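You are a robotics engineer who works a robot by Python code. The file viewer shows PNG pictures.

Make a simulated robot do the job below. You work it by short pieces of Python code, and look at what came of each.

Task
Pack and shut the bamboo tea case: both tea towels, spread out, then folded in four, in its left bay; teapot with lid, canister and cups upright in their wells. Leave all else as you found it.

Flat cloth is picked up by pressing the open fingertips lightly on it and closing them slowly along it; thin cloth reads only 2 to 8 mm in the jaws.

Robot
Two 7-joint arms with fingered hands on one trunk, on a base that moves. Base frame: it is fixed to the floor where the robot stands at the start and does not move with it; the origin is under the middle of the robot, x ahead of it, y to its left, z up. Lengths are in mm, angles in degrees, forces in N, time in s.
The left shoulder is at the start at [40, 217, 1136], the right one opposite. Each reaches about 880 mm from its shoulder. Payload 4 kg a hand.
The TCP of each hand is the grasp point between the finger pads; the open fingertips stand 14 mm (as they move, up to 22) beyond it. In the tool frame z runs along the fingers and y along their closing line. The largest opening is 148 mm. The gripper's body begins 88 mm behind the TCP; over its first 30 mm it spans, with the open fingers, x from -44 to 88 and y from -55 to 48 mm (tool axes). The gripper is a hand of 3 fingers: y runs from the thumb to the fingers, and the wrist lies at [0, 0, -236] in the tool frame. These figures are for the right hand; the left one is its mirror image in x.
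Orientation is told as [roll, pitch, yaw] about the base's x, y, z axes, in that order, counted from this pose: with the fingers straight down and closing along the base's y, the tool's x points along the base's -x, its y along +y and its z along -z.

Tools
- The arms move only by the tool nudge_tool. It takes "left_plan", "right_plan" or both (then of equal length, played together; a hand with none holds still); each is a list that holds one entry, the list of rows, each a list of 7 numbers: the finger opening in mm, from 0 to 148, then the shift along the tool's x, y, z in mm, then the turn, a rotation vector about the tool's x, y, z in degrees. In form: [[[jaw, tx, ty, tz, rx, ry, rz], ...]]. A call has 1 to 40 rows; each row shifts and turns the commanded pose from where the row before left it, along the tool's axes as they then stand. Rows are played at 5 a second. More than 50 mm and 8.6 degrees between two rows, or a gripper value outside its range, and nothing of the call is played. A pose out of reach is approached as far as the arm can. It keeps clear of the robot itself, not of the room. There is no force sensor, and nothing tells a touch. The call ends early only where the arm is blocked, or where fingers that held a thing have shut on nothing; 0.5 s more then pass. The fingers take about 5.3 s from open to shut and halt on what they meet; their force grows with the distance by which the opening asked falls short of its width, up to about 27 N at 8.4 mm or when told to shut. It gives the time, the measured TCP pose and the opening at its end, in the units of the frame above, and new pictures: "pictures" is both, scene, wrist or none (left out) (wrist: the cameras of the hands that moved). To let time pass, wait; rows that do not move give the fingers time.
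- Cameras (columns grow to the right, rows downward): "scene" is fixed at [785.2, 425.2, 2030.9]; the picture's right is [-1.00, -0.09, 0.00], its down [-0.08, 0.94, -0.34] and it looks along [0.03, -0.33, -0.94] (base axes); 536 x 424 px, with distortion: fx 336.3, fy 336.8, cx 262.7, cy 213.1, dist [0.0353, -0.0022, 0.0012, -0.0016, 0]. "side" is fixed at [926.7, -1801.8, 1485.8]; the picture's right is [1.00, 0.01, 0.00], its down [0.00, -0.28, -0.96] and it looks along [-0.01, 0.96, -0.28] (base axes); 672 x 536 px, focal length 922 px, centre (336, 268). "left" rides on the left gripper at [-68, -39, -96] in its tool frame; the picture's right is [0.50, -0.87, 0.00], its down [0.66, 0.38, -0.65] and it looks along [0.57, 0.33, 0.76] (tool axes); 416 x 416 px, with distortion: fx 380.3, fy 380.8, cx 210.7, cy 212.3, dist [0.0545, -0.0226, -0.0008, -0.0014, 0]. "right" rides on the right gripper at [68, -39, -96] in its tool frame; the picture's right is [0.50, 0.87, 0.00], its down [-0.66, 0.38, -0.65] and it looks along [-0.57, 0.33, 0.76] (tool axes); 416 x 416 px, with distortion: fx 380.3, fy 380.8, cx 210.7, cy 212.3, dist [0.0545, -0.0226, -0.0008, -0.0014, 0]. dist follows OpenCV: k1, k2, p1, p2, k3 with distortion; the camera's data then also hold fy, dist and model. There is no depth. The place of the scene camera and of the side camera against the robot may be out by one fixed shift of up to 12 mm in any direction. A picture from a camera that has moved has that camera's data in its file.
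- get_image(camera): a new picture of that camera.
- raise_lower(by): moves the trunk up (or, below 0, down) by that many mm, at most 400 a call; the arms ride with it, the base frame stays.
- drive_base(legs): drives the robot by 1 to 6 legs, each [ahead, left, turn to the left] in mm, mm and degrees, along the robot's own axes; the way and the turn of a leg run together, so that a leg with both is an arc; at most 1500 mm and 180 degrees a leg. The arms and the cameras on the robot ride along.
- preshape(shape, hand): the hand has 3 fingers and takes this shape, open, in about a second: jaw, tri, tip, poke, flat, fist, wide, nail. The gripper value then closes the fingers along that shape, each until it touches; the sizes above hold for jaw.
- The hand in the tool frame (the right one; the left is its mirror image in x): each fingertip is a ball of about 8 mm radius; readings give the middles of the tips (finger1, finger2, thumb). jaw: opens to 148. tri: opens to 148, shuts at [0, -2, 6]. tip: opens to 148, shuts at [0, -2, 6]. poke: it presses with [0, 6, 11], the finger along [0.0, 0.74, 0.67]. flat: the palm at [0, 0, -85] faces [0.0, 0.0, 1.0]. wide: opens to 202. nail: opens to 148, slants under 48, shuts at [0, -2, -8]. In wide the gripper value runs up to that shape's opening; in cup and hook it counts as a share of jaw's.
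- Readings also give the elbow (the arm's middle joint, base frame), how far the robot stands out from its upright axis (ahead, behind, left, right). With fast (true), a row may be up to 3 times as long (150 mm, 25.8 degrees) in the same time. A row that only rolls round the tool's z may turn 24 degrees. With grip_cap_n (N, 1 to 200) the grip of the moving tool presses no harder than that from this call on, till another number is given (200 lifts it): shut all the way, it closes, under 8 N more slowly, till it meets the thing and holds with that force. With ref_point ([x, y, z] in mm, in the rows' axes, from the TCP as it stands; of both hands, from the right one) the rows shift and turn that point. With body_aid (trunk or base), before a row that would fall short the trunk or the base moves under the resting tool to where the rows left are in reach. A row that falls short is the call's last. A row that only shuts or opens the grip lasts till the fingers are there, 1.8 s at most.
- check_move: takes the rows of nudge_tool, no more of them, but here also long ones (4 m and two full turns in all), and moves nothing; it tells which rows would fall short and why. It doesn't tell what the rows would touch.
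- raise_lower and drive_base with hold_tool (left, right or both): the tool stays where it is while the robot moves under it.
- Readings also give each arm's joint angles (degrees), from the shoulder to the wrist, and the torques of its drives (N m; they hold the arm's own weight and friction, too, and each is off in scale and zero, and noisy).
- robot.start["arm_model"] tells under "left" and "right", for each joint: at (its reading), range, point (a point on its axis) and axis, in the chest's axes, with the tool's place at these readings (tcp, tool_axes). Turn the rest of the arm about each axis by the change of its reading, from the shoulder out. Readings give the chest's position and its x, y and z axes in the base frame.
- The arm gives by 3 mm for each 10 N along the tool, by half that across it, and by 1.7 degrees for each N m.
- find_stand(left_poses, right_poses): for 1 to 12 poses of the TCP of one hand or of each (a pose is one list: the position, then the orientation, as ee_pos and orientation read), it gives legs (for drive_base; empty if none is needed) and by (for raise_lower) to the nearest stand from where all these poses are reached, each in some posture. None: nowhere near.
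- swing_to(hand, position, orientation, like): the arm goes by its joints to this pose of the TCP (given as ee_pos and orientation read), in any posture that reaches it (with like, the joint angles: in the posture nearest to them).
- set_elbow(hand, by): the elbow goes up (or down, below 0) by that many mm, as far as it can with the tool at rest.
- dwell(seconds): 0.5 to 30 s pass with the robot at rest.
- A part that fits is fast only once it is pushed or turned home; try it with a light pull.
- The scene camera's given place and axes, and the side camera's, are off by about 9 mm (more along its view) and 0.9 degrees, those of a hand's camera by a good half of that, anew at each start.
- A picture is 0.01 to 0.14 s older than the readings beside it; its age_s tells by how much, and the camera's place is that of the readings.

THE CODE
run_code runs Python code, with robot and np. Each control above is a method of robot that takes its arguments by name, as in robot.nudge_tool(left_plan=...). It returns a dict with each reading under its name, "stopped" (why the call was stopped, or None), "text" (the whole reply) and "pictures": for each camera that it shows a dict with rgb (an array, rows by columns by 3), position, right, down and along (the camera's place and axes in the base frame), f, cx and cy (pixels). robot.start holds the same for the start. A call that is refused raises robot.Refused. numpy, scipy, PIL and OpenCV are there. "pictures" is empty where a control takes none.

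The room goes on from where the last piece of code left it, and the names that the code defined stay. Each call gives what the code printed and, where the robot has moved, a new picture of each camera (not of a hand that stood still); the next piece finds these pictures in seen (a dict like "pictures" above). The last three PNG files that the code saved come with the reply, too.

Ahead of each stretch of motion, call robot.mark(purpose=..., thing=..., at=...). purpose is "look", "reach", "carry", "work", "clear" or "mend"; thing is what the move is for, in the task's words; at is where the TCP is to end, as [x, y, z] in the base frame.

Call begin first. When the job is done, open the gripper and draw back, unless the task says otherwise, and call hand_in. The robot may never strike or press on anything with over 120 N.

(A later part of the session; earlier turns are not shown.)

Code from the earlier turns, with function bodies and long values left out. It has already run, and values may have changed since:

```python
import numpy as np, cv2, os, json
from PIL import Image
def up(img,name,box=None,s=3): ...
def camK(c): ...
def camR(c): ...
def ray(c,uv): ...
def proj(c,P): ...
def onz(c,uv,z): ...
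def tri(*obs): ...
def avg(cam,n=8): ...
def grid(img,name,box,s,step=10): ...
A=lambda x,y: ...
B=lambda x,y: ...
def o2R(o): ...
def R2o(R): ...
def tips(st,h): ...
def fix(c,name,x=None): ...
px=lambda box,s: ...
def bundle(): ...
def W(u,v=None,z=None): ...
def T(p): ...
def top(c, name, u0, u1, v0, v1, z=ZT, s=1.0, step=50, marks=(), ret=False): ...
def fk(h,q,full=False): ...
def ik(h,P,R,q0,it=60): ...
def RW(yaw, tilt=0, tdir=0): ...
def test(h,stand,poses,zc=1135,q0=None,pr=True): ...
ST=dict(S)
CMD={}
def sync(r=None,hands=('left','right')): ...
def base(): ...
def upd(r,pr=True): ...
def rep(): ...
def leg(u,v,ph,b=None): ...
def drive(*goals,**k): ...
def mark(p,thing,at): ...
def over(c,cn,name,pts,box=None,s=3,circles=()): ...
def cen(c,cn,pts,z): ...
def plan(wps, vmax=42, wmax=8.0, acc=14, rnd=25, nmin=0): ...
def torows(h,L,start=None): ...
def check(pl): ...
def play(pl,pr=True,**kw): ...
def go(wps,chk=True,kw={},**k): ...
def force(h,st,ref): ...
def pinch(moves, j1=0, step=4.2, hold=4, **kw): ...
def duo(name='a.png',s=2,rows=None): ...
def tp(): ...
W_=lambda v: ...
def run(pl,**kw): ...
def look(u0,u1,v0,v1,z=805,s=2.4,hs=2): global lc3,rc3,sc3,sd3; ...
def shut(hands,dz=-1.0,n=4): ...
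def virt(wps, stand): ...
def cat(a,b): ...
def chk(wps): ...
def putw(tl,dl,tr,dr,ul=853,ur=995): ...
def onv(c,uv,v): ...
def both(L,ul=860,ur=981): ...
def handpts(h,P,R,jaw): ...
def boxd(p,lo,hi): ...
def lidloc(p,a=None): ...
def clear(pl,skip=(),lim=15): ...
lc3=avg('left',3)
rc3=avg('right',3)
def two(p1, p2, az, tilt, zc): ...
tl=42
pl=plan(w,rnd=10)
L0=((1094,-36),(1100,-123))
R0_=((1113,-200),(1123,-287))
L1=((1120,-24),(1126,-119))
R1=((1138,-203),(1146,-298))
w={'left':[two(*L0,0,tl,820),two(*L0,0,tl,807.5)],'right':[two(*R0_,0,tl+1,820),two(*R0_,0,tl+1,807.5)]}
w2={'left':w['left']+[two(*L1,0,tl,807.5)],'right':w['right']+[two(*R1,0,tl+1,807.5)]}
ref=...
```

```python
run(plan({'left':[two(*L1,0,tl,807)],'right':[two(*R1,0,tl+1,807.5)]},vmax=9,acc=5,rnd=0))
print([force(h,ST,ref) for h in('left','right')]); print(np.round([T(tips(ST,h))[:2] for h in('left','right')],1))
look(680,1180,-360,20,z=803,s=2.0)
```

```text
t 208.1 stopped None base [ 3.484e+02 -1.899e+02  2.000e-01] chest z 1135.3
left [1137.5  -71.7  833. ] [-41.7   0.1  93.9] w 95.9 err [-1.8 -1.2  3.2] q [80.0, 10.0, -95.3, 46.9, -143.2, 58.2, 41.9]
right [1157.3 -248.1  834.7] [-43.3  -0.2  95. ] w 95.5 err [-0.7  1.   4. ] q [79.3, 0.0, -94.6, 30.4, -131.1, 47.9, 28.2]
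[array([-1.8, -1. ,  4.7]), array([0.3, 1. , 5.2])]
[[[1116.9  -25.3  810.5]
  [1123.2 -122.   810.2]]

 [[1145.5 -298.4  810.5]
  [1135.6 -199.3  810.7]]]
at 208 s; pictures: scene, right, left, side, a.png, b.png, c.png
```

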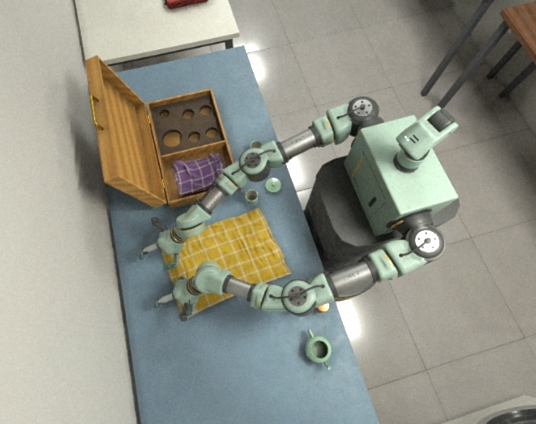

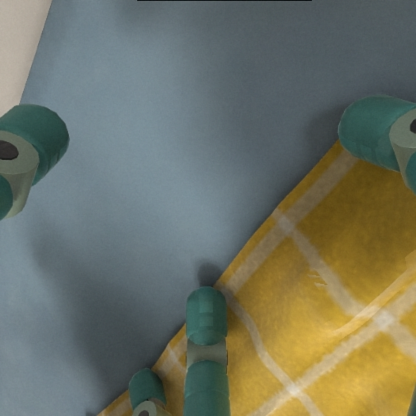

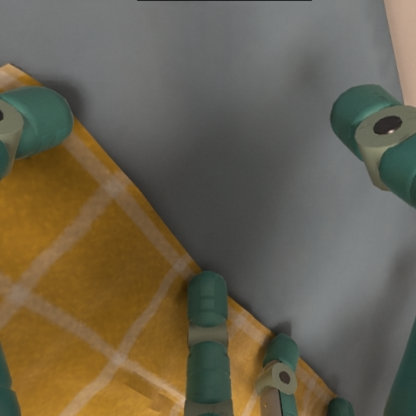

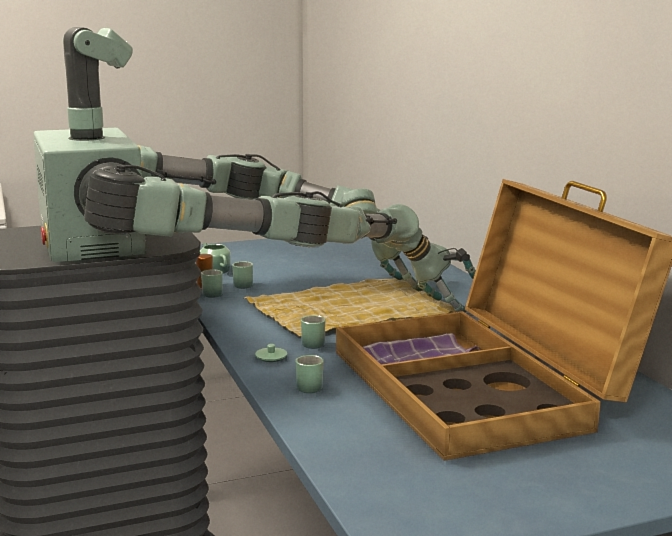

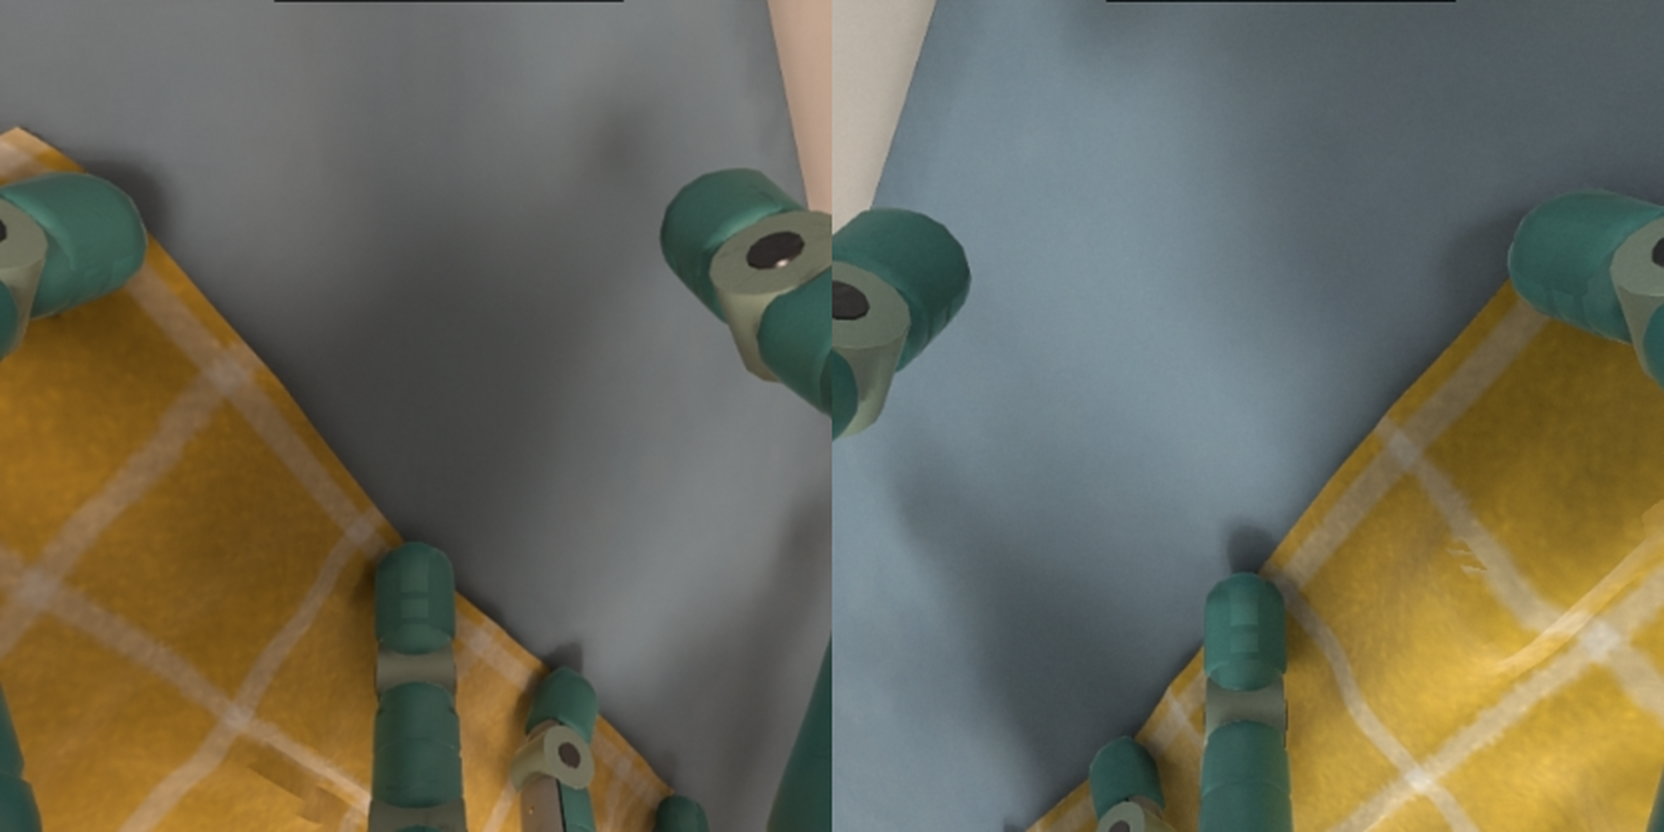

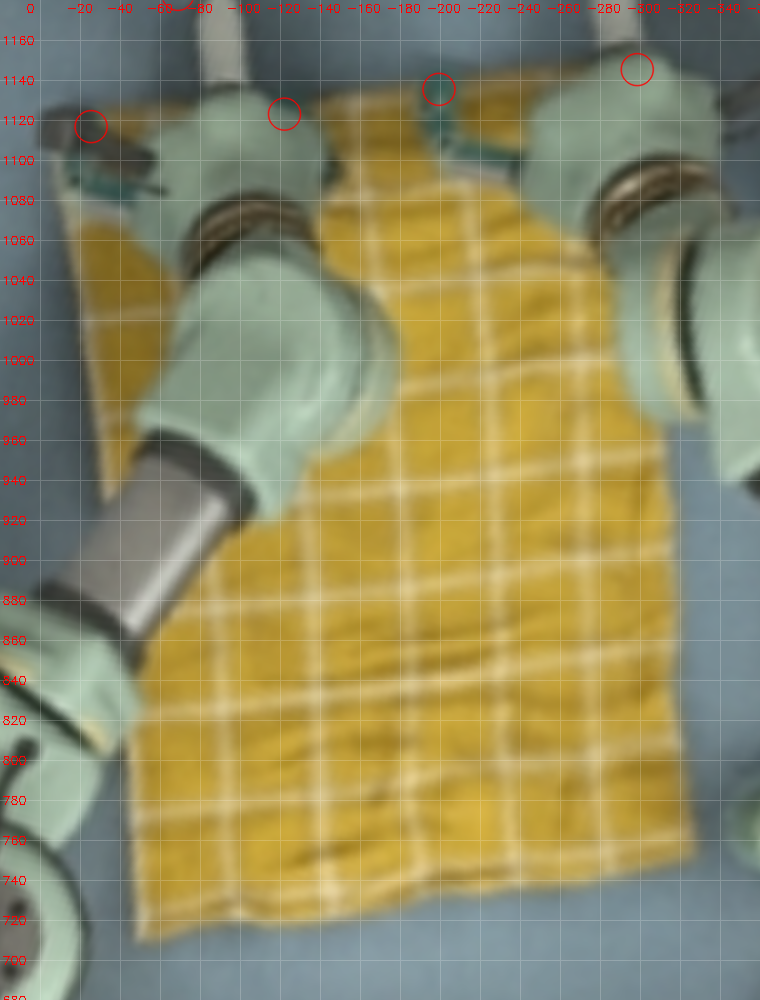

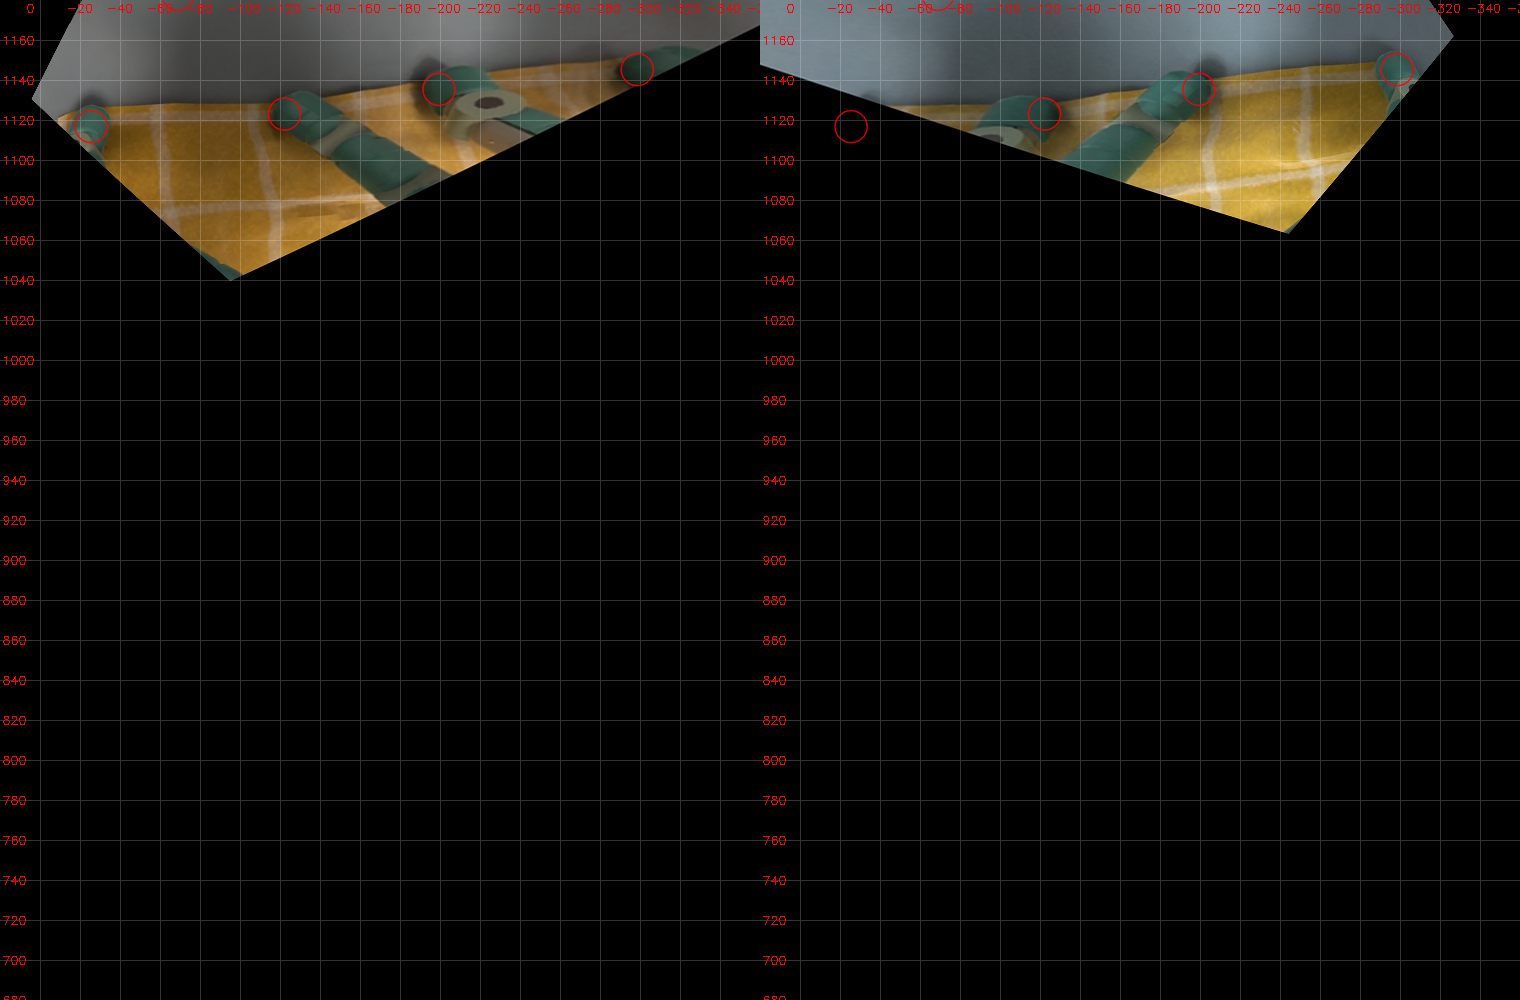

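```python
def two(p1,p2,az,tilt,zc,third=90):
    # two tips at p1,p2; the third (yaw = its azimuth + third) on the side nearest az, raised by tilt
    p1=np.array(p1,float);p2=np.array(p2,float); d=p2-p1; r=np.linalg.norm(d)/3**.5
    n=np.degrees(np.arctan2(d[0],-d[1])); n=az+((n-az+90)%180-90)
    R=RW(n+third,tilt,n); e=RW(n+third).T@np.array([np.cos(np.radians(n)),np.sin(np.radians(n)),0])
    P=np.r_[(p1+p2)/2,zc]-R@(-e*r/2+[0,0,6])
    return (P,R,float(min(148,2*r-16)))
SL=((955,-38),(838,-49)); SR=((975,-307),(858,-312))
a=two(*SL,270,10,826,-150); b=two(*SR,90,10,826,-30)
w={'left':[(CMD['left'][0]+[-3,0,22],CMD['left'][1],96),((1010,-78,862),RW(110,20,-25),108),a],
   'right':[(CMD['right'][0]+[-3,0,22],CMD['right'][1],96),((1030,-265,862),RW(80,20,25),108),b]}
w2={'left':w['left']+[two(*SL,270,10,808,-150)],'right':w['right']+[two(*SR,90,10,808,-30)]}
print(a[0],a[2],b[0],b[2]); print(chk(w2)); pl=plan(w,rnd=14); print(clear(pl),len(pl['left']))
if chk(w2).startswith('every'):
    mark('reach','yellow tea towel, long edges',b[0])
    run(pl)
    print(np.round([T(tips(ST,h)) for h in('left','right')],1))
    look(680,1180,-360,20,z=804,s=2.0)
```

```text
[899.52965931 -75.72455812 837.79967593] 119.69573808094833 [ 915.12303702 -277.27906623  837.77916522] 119.22327215880162
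every row is in reach
{('left', 'table'): (9.9, 0), ('right', 'table'): (10.4, 0)} 10
t 210.7 stopped None base [ 3.484e+02 -1.899e+02  2.000e-01] chest z 1135.2
left [898.5 -76.6 837.7] [  4.9   8.7 125.7] w 120.0 err [-1.  -0.9 -0.1] q [82.0, 29.8, -88.5, 87.0, -120.4, 93.4, 63.9]
right [ 913.2 -277.9  838.2] [ 5.1 -8.8 62.1] w 116.9 err [-2.  -0.6  0.4] q [85.0, 24.4, -93.2, 79.9, -114.4, 90.3, 55.9]
[[[ 836.2  -49.7  825. ]
  [ 905.2 -143.9  844.1]
  [ 954.1  -38.8  826.5]]

 [[ 856.7 -311.5  826.4]
  [ 909.4 -210.3  844. ]
  [ 973.3 -308.   826.2]]]
at 211 s; pictures: scene, right, left, side, a.png, b.png, c.png
```

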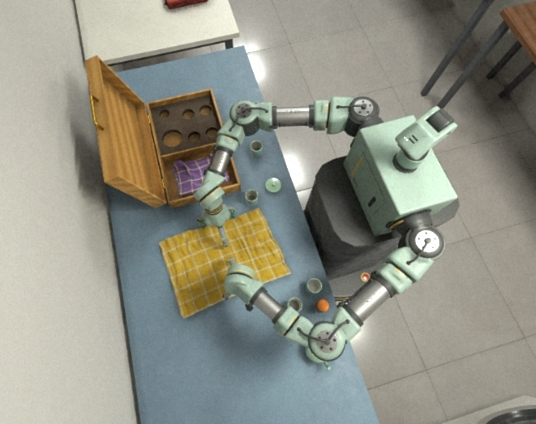

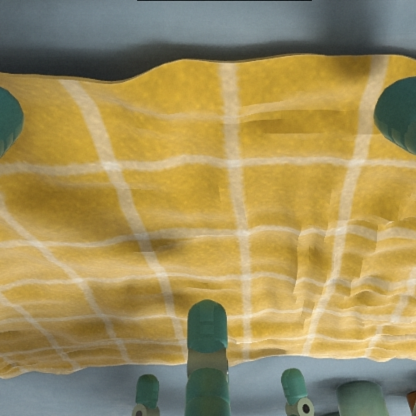

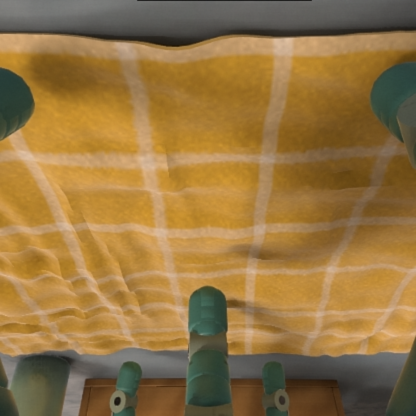

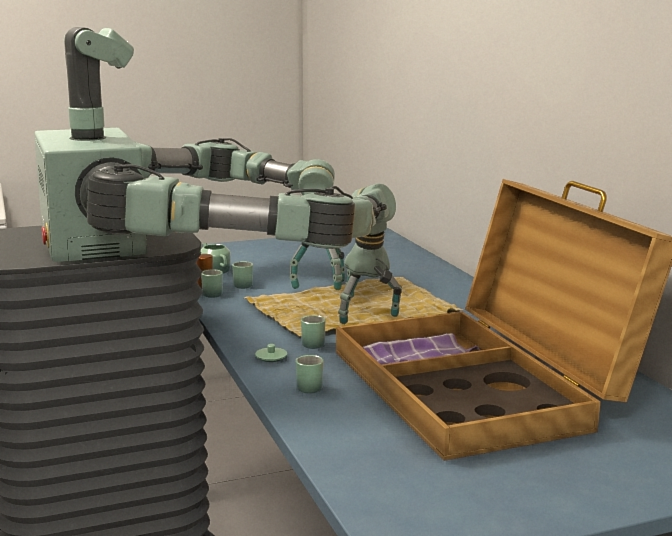

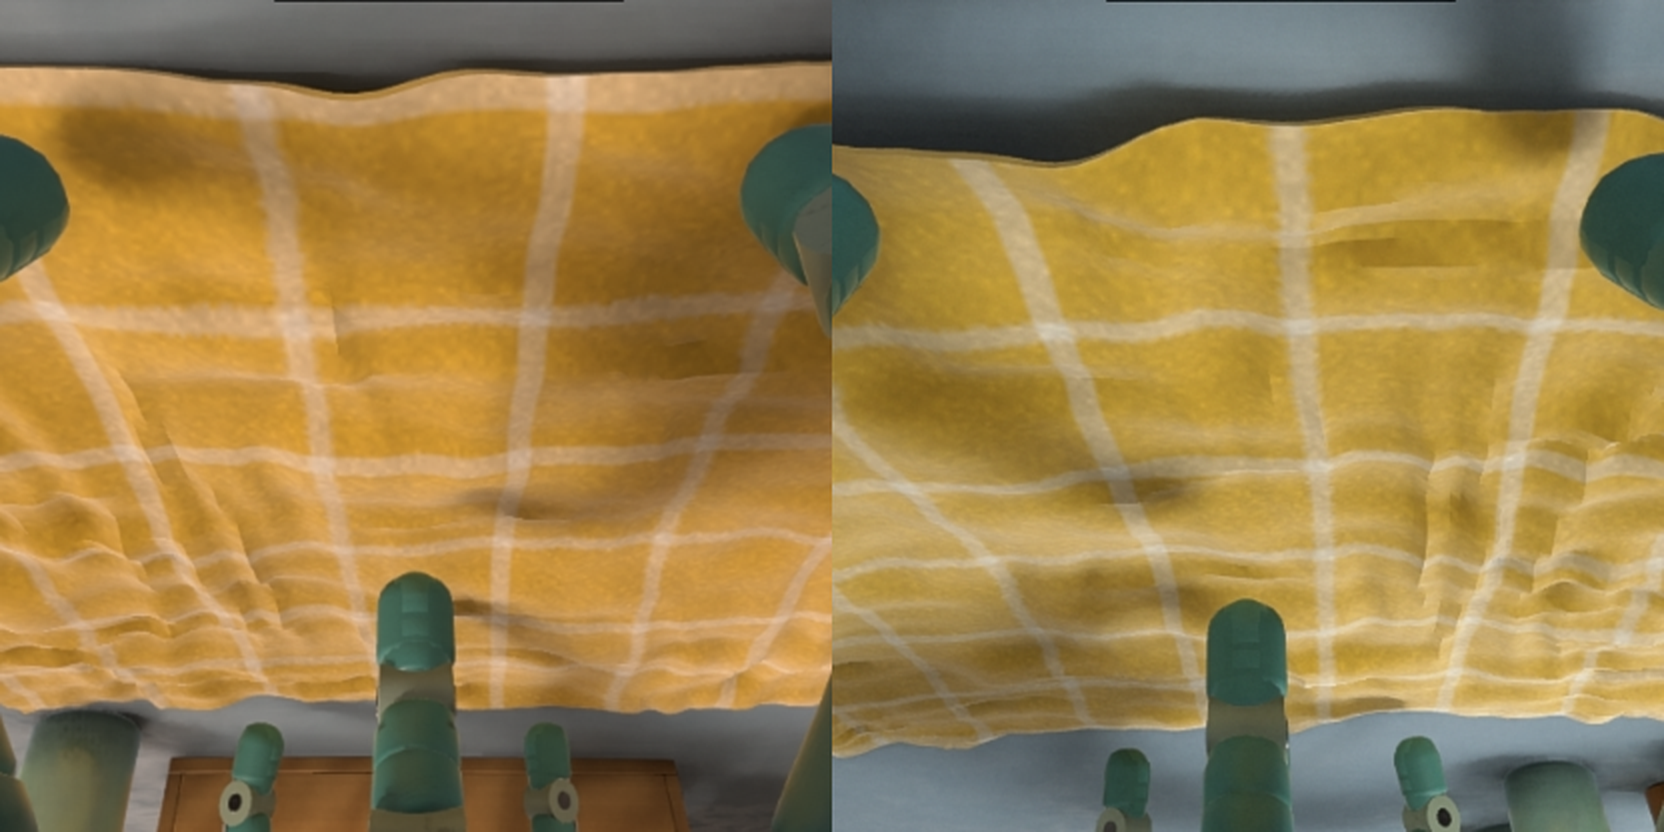

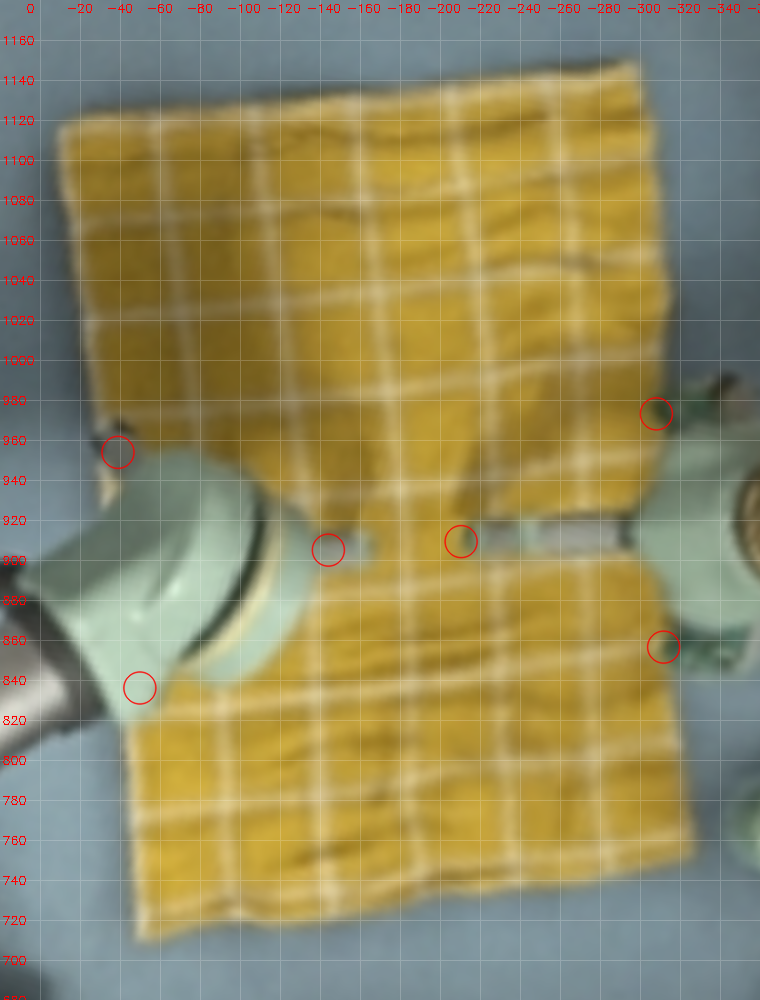

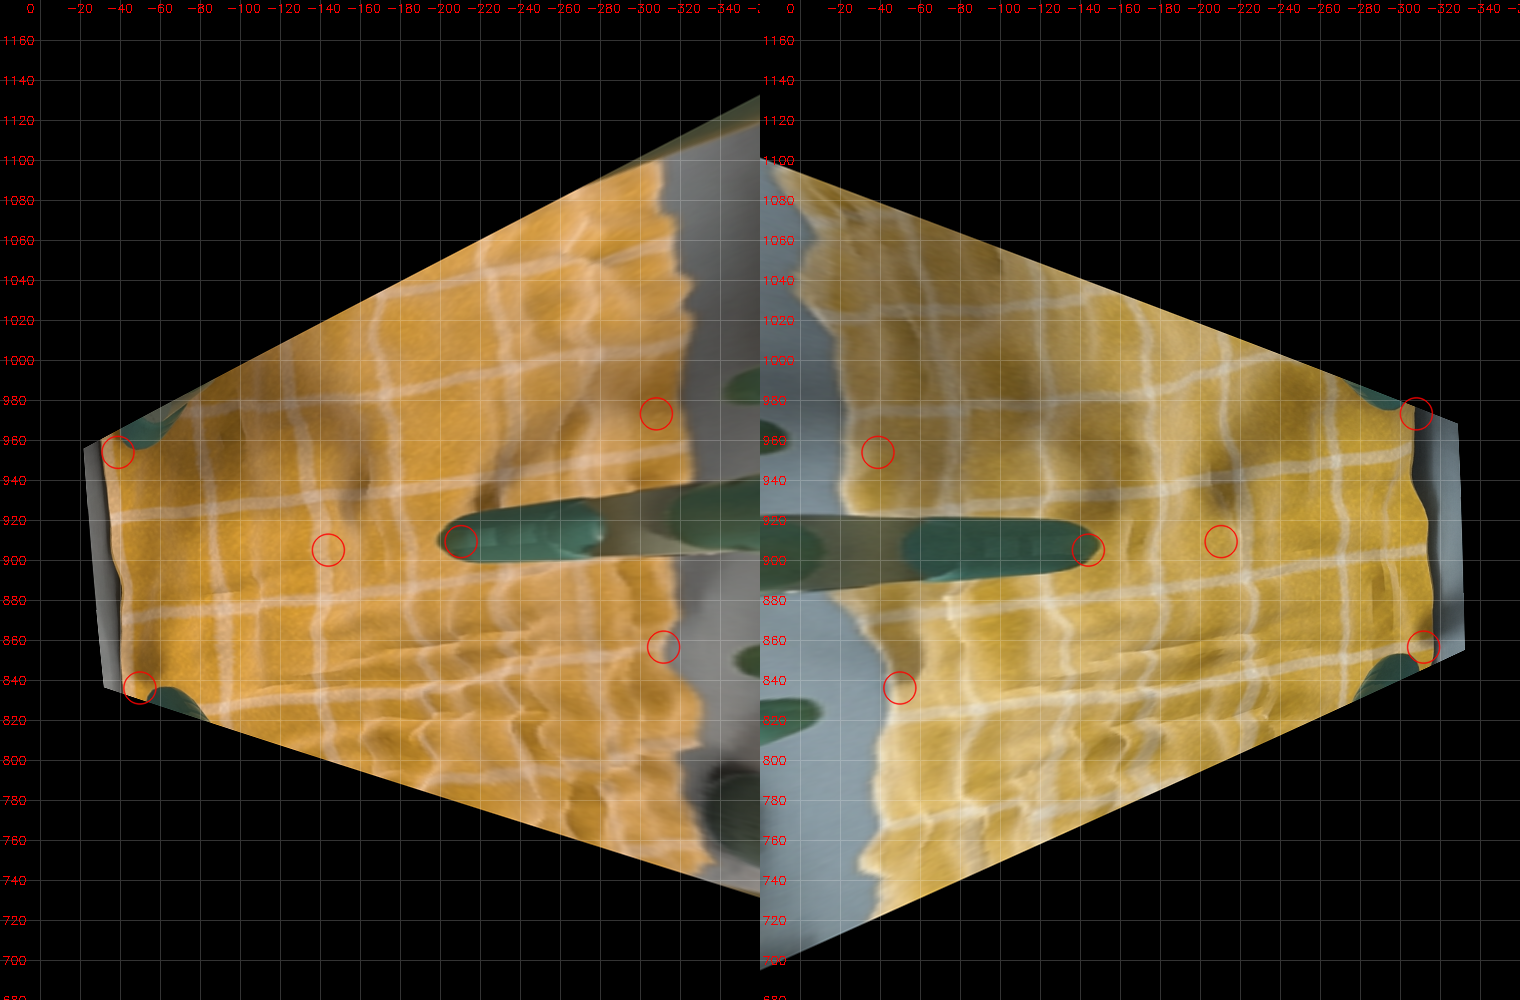

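```python
SL=((955,-38),(838,-49)); SR=((975,-301),(858,-309))
SL1=((953,-23),(833,-33)); SR1=((972,-309),(852,-317))
ref=dict(ST)
mark('work','yellow tea towel, spread out',two(*SR1,90,10,808,-30)[0])
p1=plan({'left':[two(*SL,270,10,807.8,-150)],'right':[two(*SR,90,10,807.5,-30)]},vmax=10,acc=5,rnd=0)
run(p1)
print([force(h,ST,ref) for h in('left','right')]); print(np.round([T(tips(ST,h))[[0,2]] for h in('left','right')],1))
run(plan({'left':[two(*SL1,270,10,807.8,-150)],'right':[two(*SR1,90,10,807.5,-30)]},vmax=7,acc=4,rnd=0))
print([force(h,ST,ref) for h in('left','right')]); print(np.round([T(tips(ST,h))[[0,2]] for h in('left','right')],1))
look(680,1180,-380,20,z=804,s=2.0)
```

```text
t 211.9 stopped None base [ 3.484e+02 -1.899e+02  2.000e-01] chest z 1135.3
left [898.4 -76.4 821.2] [  5.    8.5 125.7] w 120.0 err [-1.1 -0.6  1.6] q [80.4, 29.4, -88.9, 85.9, -120.9, 92.0, 63.7]
right [ 912.4 -273.5  821.3] [ 5.1 -8.5 63.6] w 116.9 err [-1.9 -0.8  2. ] q [83.5, 23.3, -93.7, 78.4, -114.7, 89.1, 54.4]
[array([ 0.4, -1.2,  1.7]), array([-0.2,  0.2,  3.5])]
[[[ 837.4  -50.4  810.3]
  [ 954.   -38.6  809.8]]

 [[ 856.9 -308.8  809.8]
  [ 973.4 -301.9  809.3]]]
t 213.3 stopped None base [ 3.484e+02 -1.899e+02  2.000e-01] chest z 1135.3
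left [894.6 -62.  821.1] [  5.1   8.4 125.2] w 123.9 err [-1.2 -0.9  1.4] q [80.4, 31.4, -89.0, 87.1, -120.5, 92.0, 62.4]
right [ 908.3 -279.   821.8] [ 5.1 -8.5 63.8] w 123.2 err [-1.5  0.9  2.4] q [83.5, 24.4, -93.8, 80.0, -114.8, 89.1, 54.7]
[array([ 0.8, -2. ,  3.3]), array([0.9, 2.8, 5.3])]
[[[ 831.   -34.6  809.2]
  [ 952.5  -23.4  808.8]]

 [[ 851.8 -317.1  809.8]
  [ 972.  -307.8  809.6]]]
at 213 s; pictures: scene, right, left, side, a.png, b.png, c.png
```

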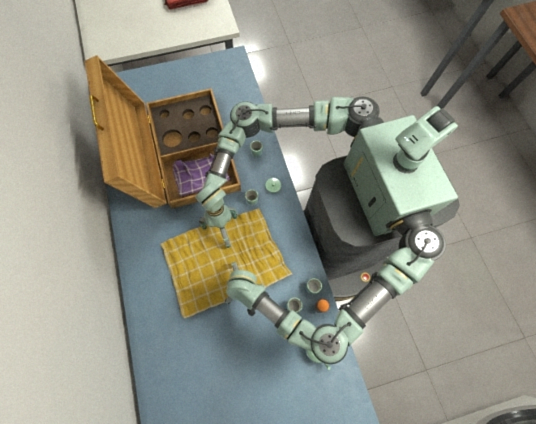

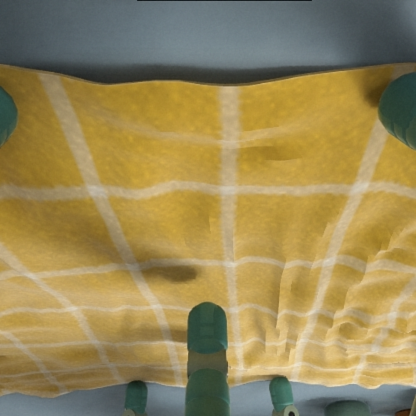

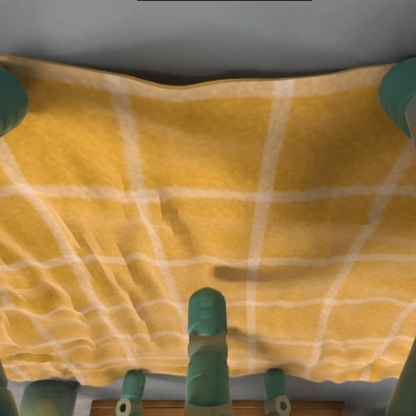

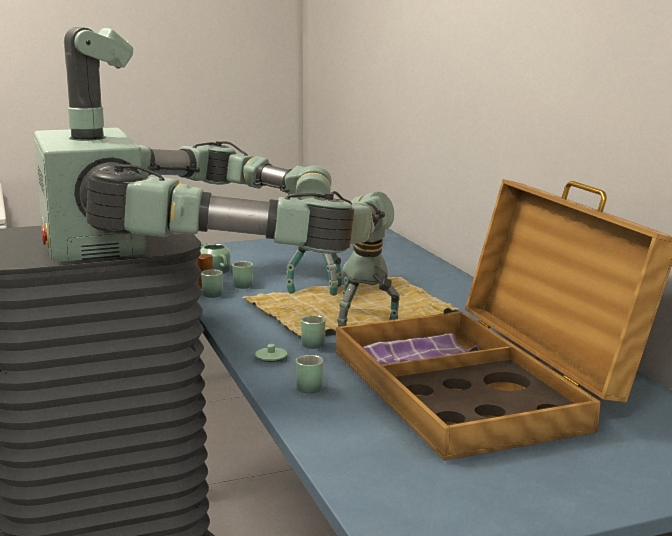

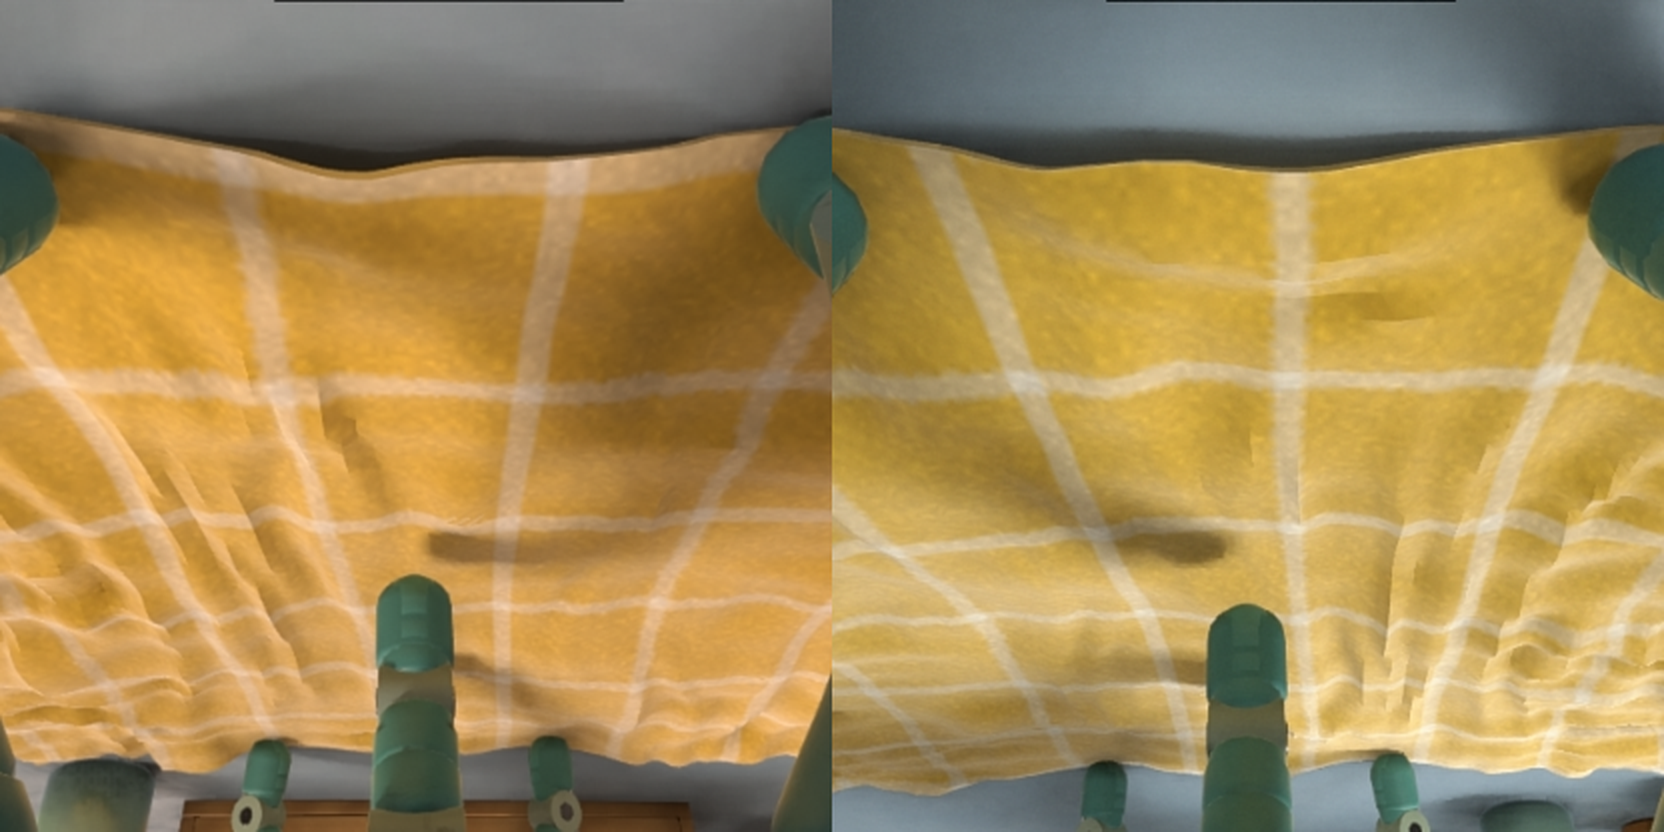

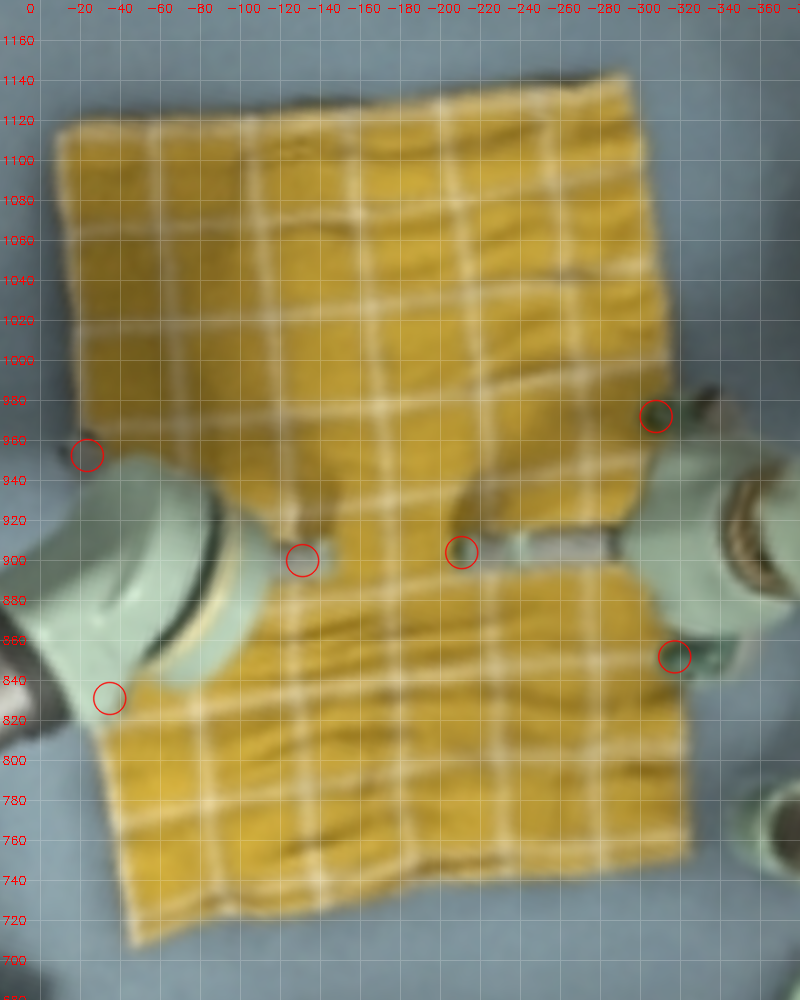

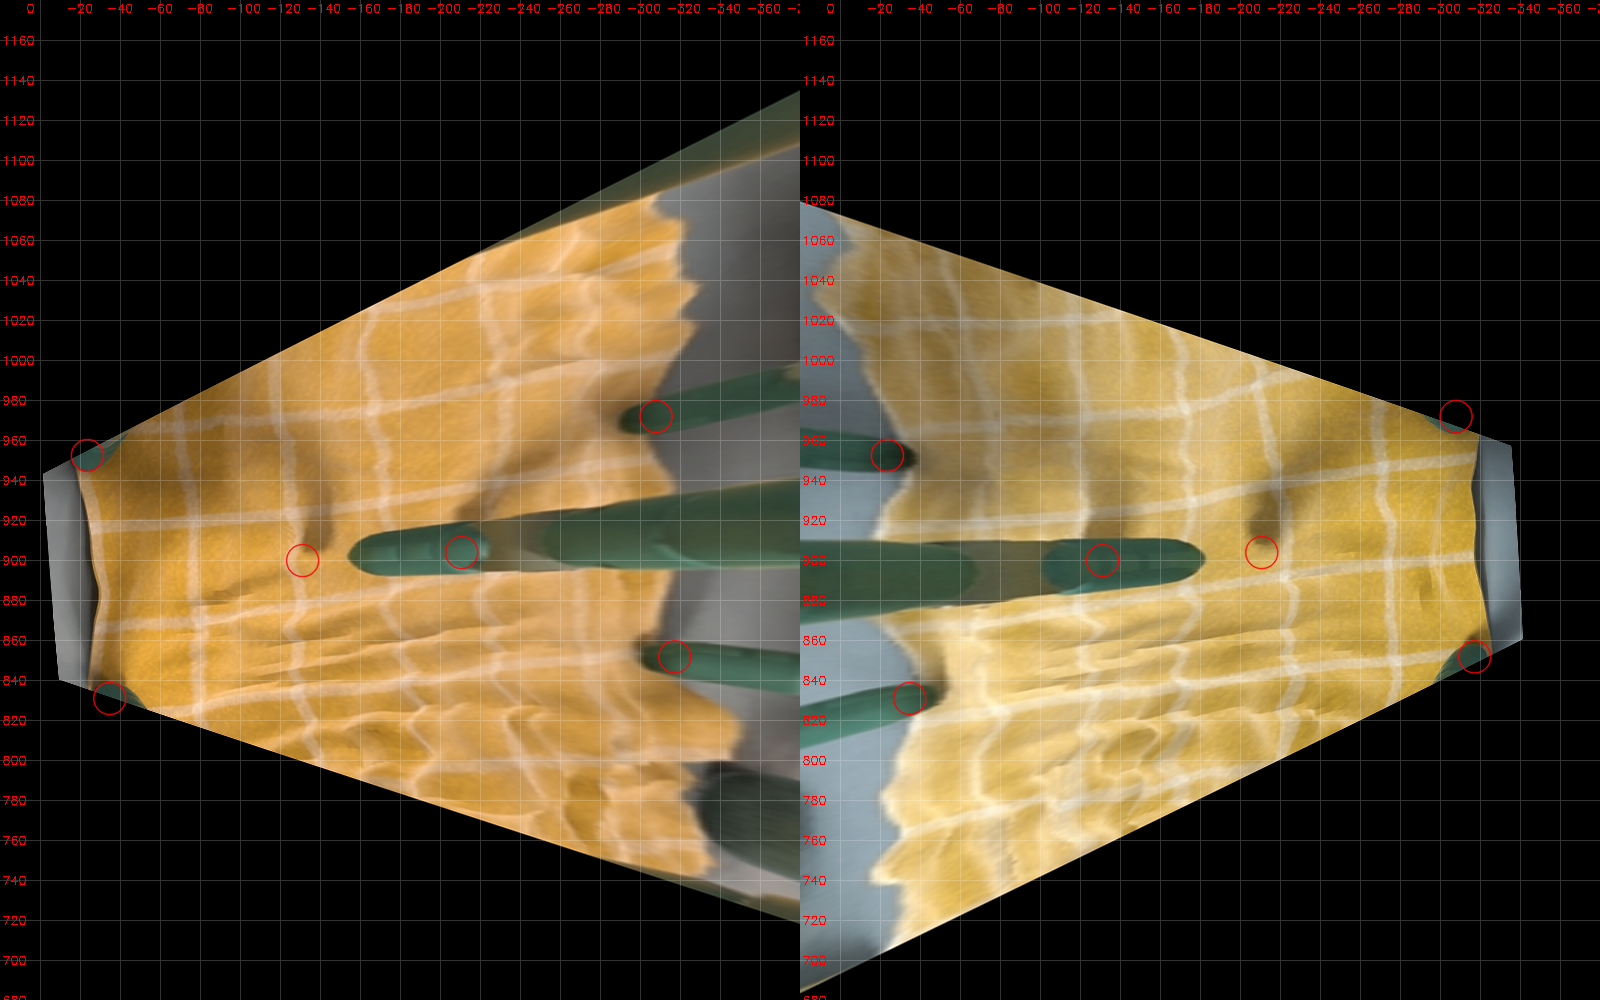

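```python
def cp(tip,az,yaw,jaw,z,tilt=0):
    r=(jaw+16)/2; return (np.array([tip[0]-r*np.cos(np.radians(az)),tip[1]-r*np.sin(np.radians(az)),z]),RW(yaw,tilt,az+180),jaw)
a=cp((712,-52),142,112,52,836); b=cp((756.5,-319),224,74,52,836)
w={'left':[(CMD['left'][0]+[0,0,16],CMD['left'][1],122),((830,-68,848),RW(120,5,270),75),a],
   'right':[(CMD['right'][0]+[0,0,16],CMD['right'][1],122),((850,-280,848),RW(70,5,90),72),((800,-290,842),RW(73,1,90),55)]}
w['left'].insert(2,((765,-72,842),RW(114,1,270),55)); w['right'].append(b)
pl=plan(w,rnd=10); print(check(pl)[:200]); print(clear(pl,lim=25),len(pl['left']),a[0],b[0])
```

```text
every row is in reach
left fingertips at the last pose, as now bent (base frame): [[645.0, 226.0, 830.0], [729.0, 139.0, 830.0], [763.0, 255.0, 830.0]]
right fingertips at the last pose, as now bent (
{('left', 'table'): (9.8, 0), ('right', 'table'): (9.5, 0), ('right', 'cupB'): (10.3, 12)} 14 [738.79236562 -72.93249016 836.        ] [ 780.95755321 -295.3816154   836.        ]
at 213 s; pictures: scene, side
```

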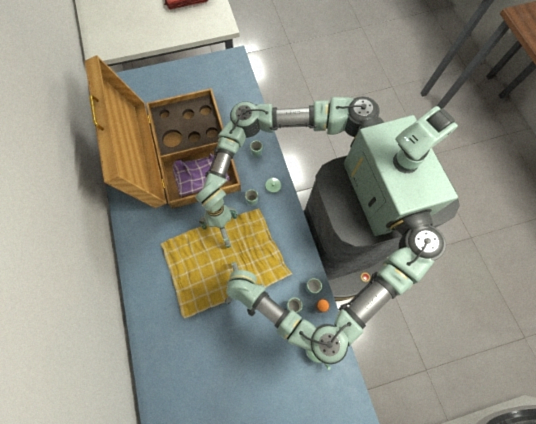

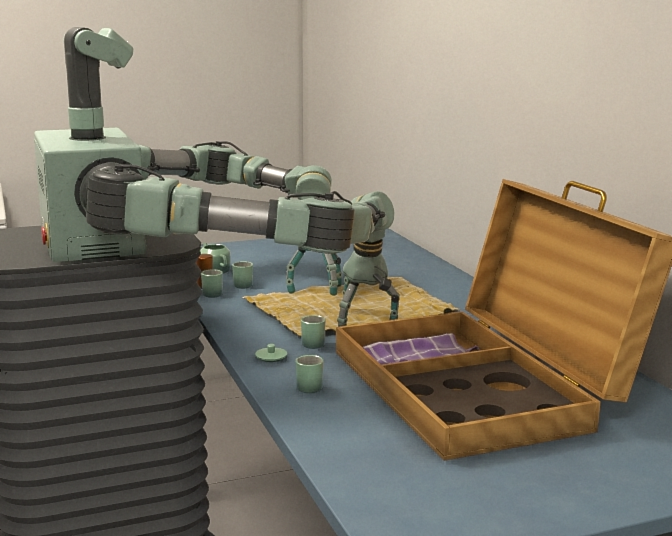

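```python
w['right'][1]=((855,-276,848),RW(70,5,90),72); w['right'][2]=((805,-284,842),RW(73,1,90),53)
pl=plan(w,rnd=10,nmin=17); print(clear(pl,lim=25))
mark('reach','yellow tea towel, near corners',b[0])
run(pl)
r=robot.dwell(seconds=1.5); upd(r,False)
look(660,1180,-400,20,z=804,s=2.0)
mk=[(p[0],p[1],8) for h in('left','right') for p in T(tips(ST,h))]
A_=top(fix(lc3,'left'),None,670,830,-160,0,z=805,s=5,step=20,marks=mk); B_=top(fix(rc3,'right'),None,710,870,-370,-210,z=805,s=5,step=20,marks=mk)
Image.fromarray(np.hstack([A_,B_])).save('c.png')
```

```text
{('left', 'table'): (8.0, 0), ('right', 'table'): (7.7, 0), ('right', 'cupB'): (10.9, 16)}
t 217.4 stopped None base [ 3.484e+02 -1.899e+02  2.000e-01] chest z 1135.2
left [737.6 -73.3 836.3] [ 0.000e+00 -1.000e-01  1.123e+02] w 51.1 err [-1.2 -0.4  0.3] q [84.6, 33.7, -95.8, 123.2, -131.0, 102.9, 80.1]
right [ 779.5 -295.9  836.3] [ 0.1 -0.2 73.8] w 50.0 err [-1.5 -0.5  0.3] q [88.6, 30.2, -100.0, 113.6, -125.0, 96.5, 71.1]
at 219 s; pictures: scene, right, left, side, a.png, b.png, c.png
```

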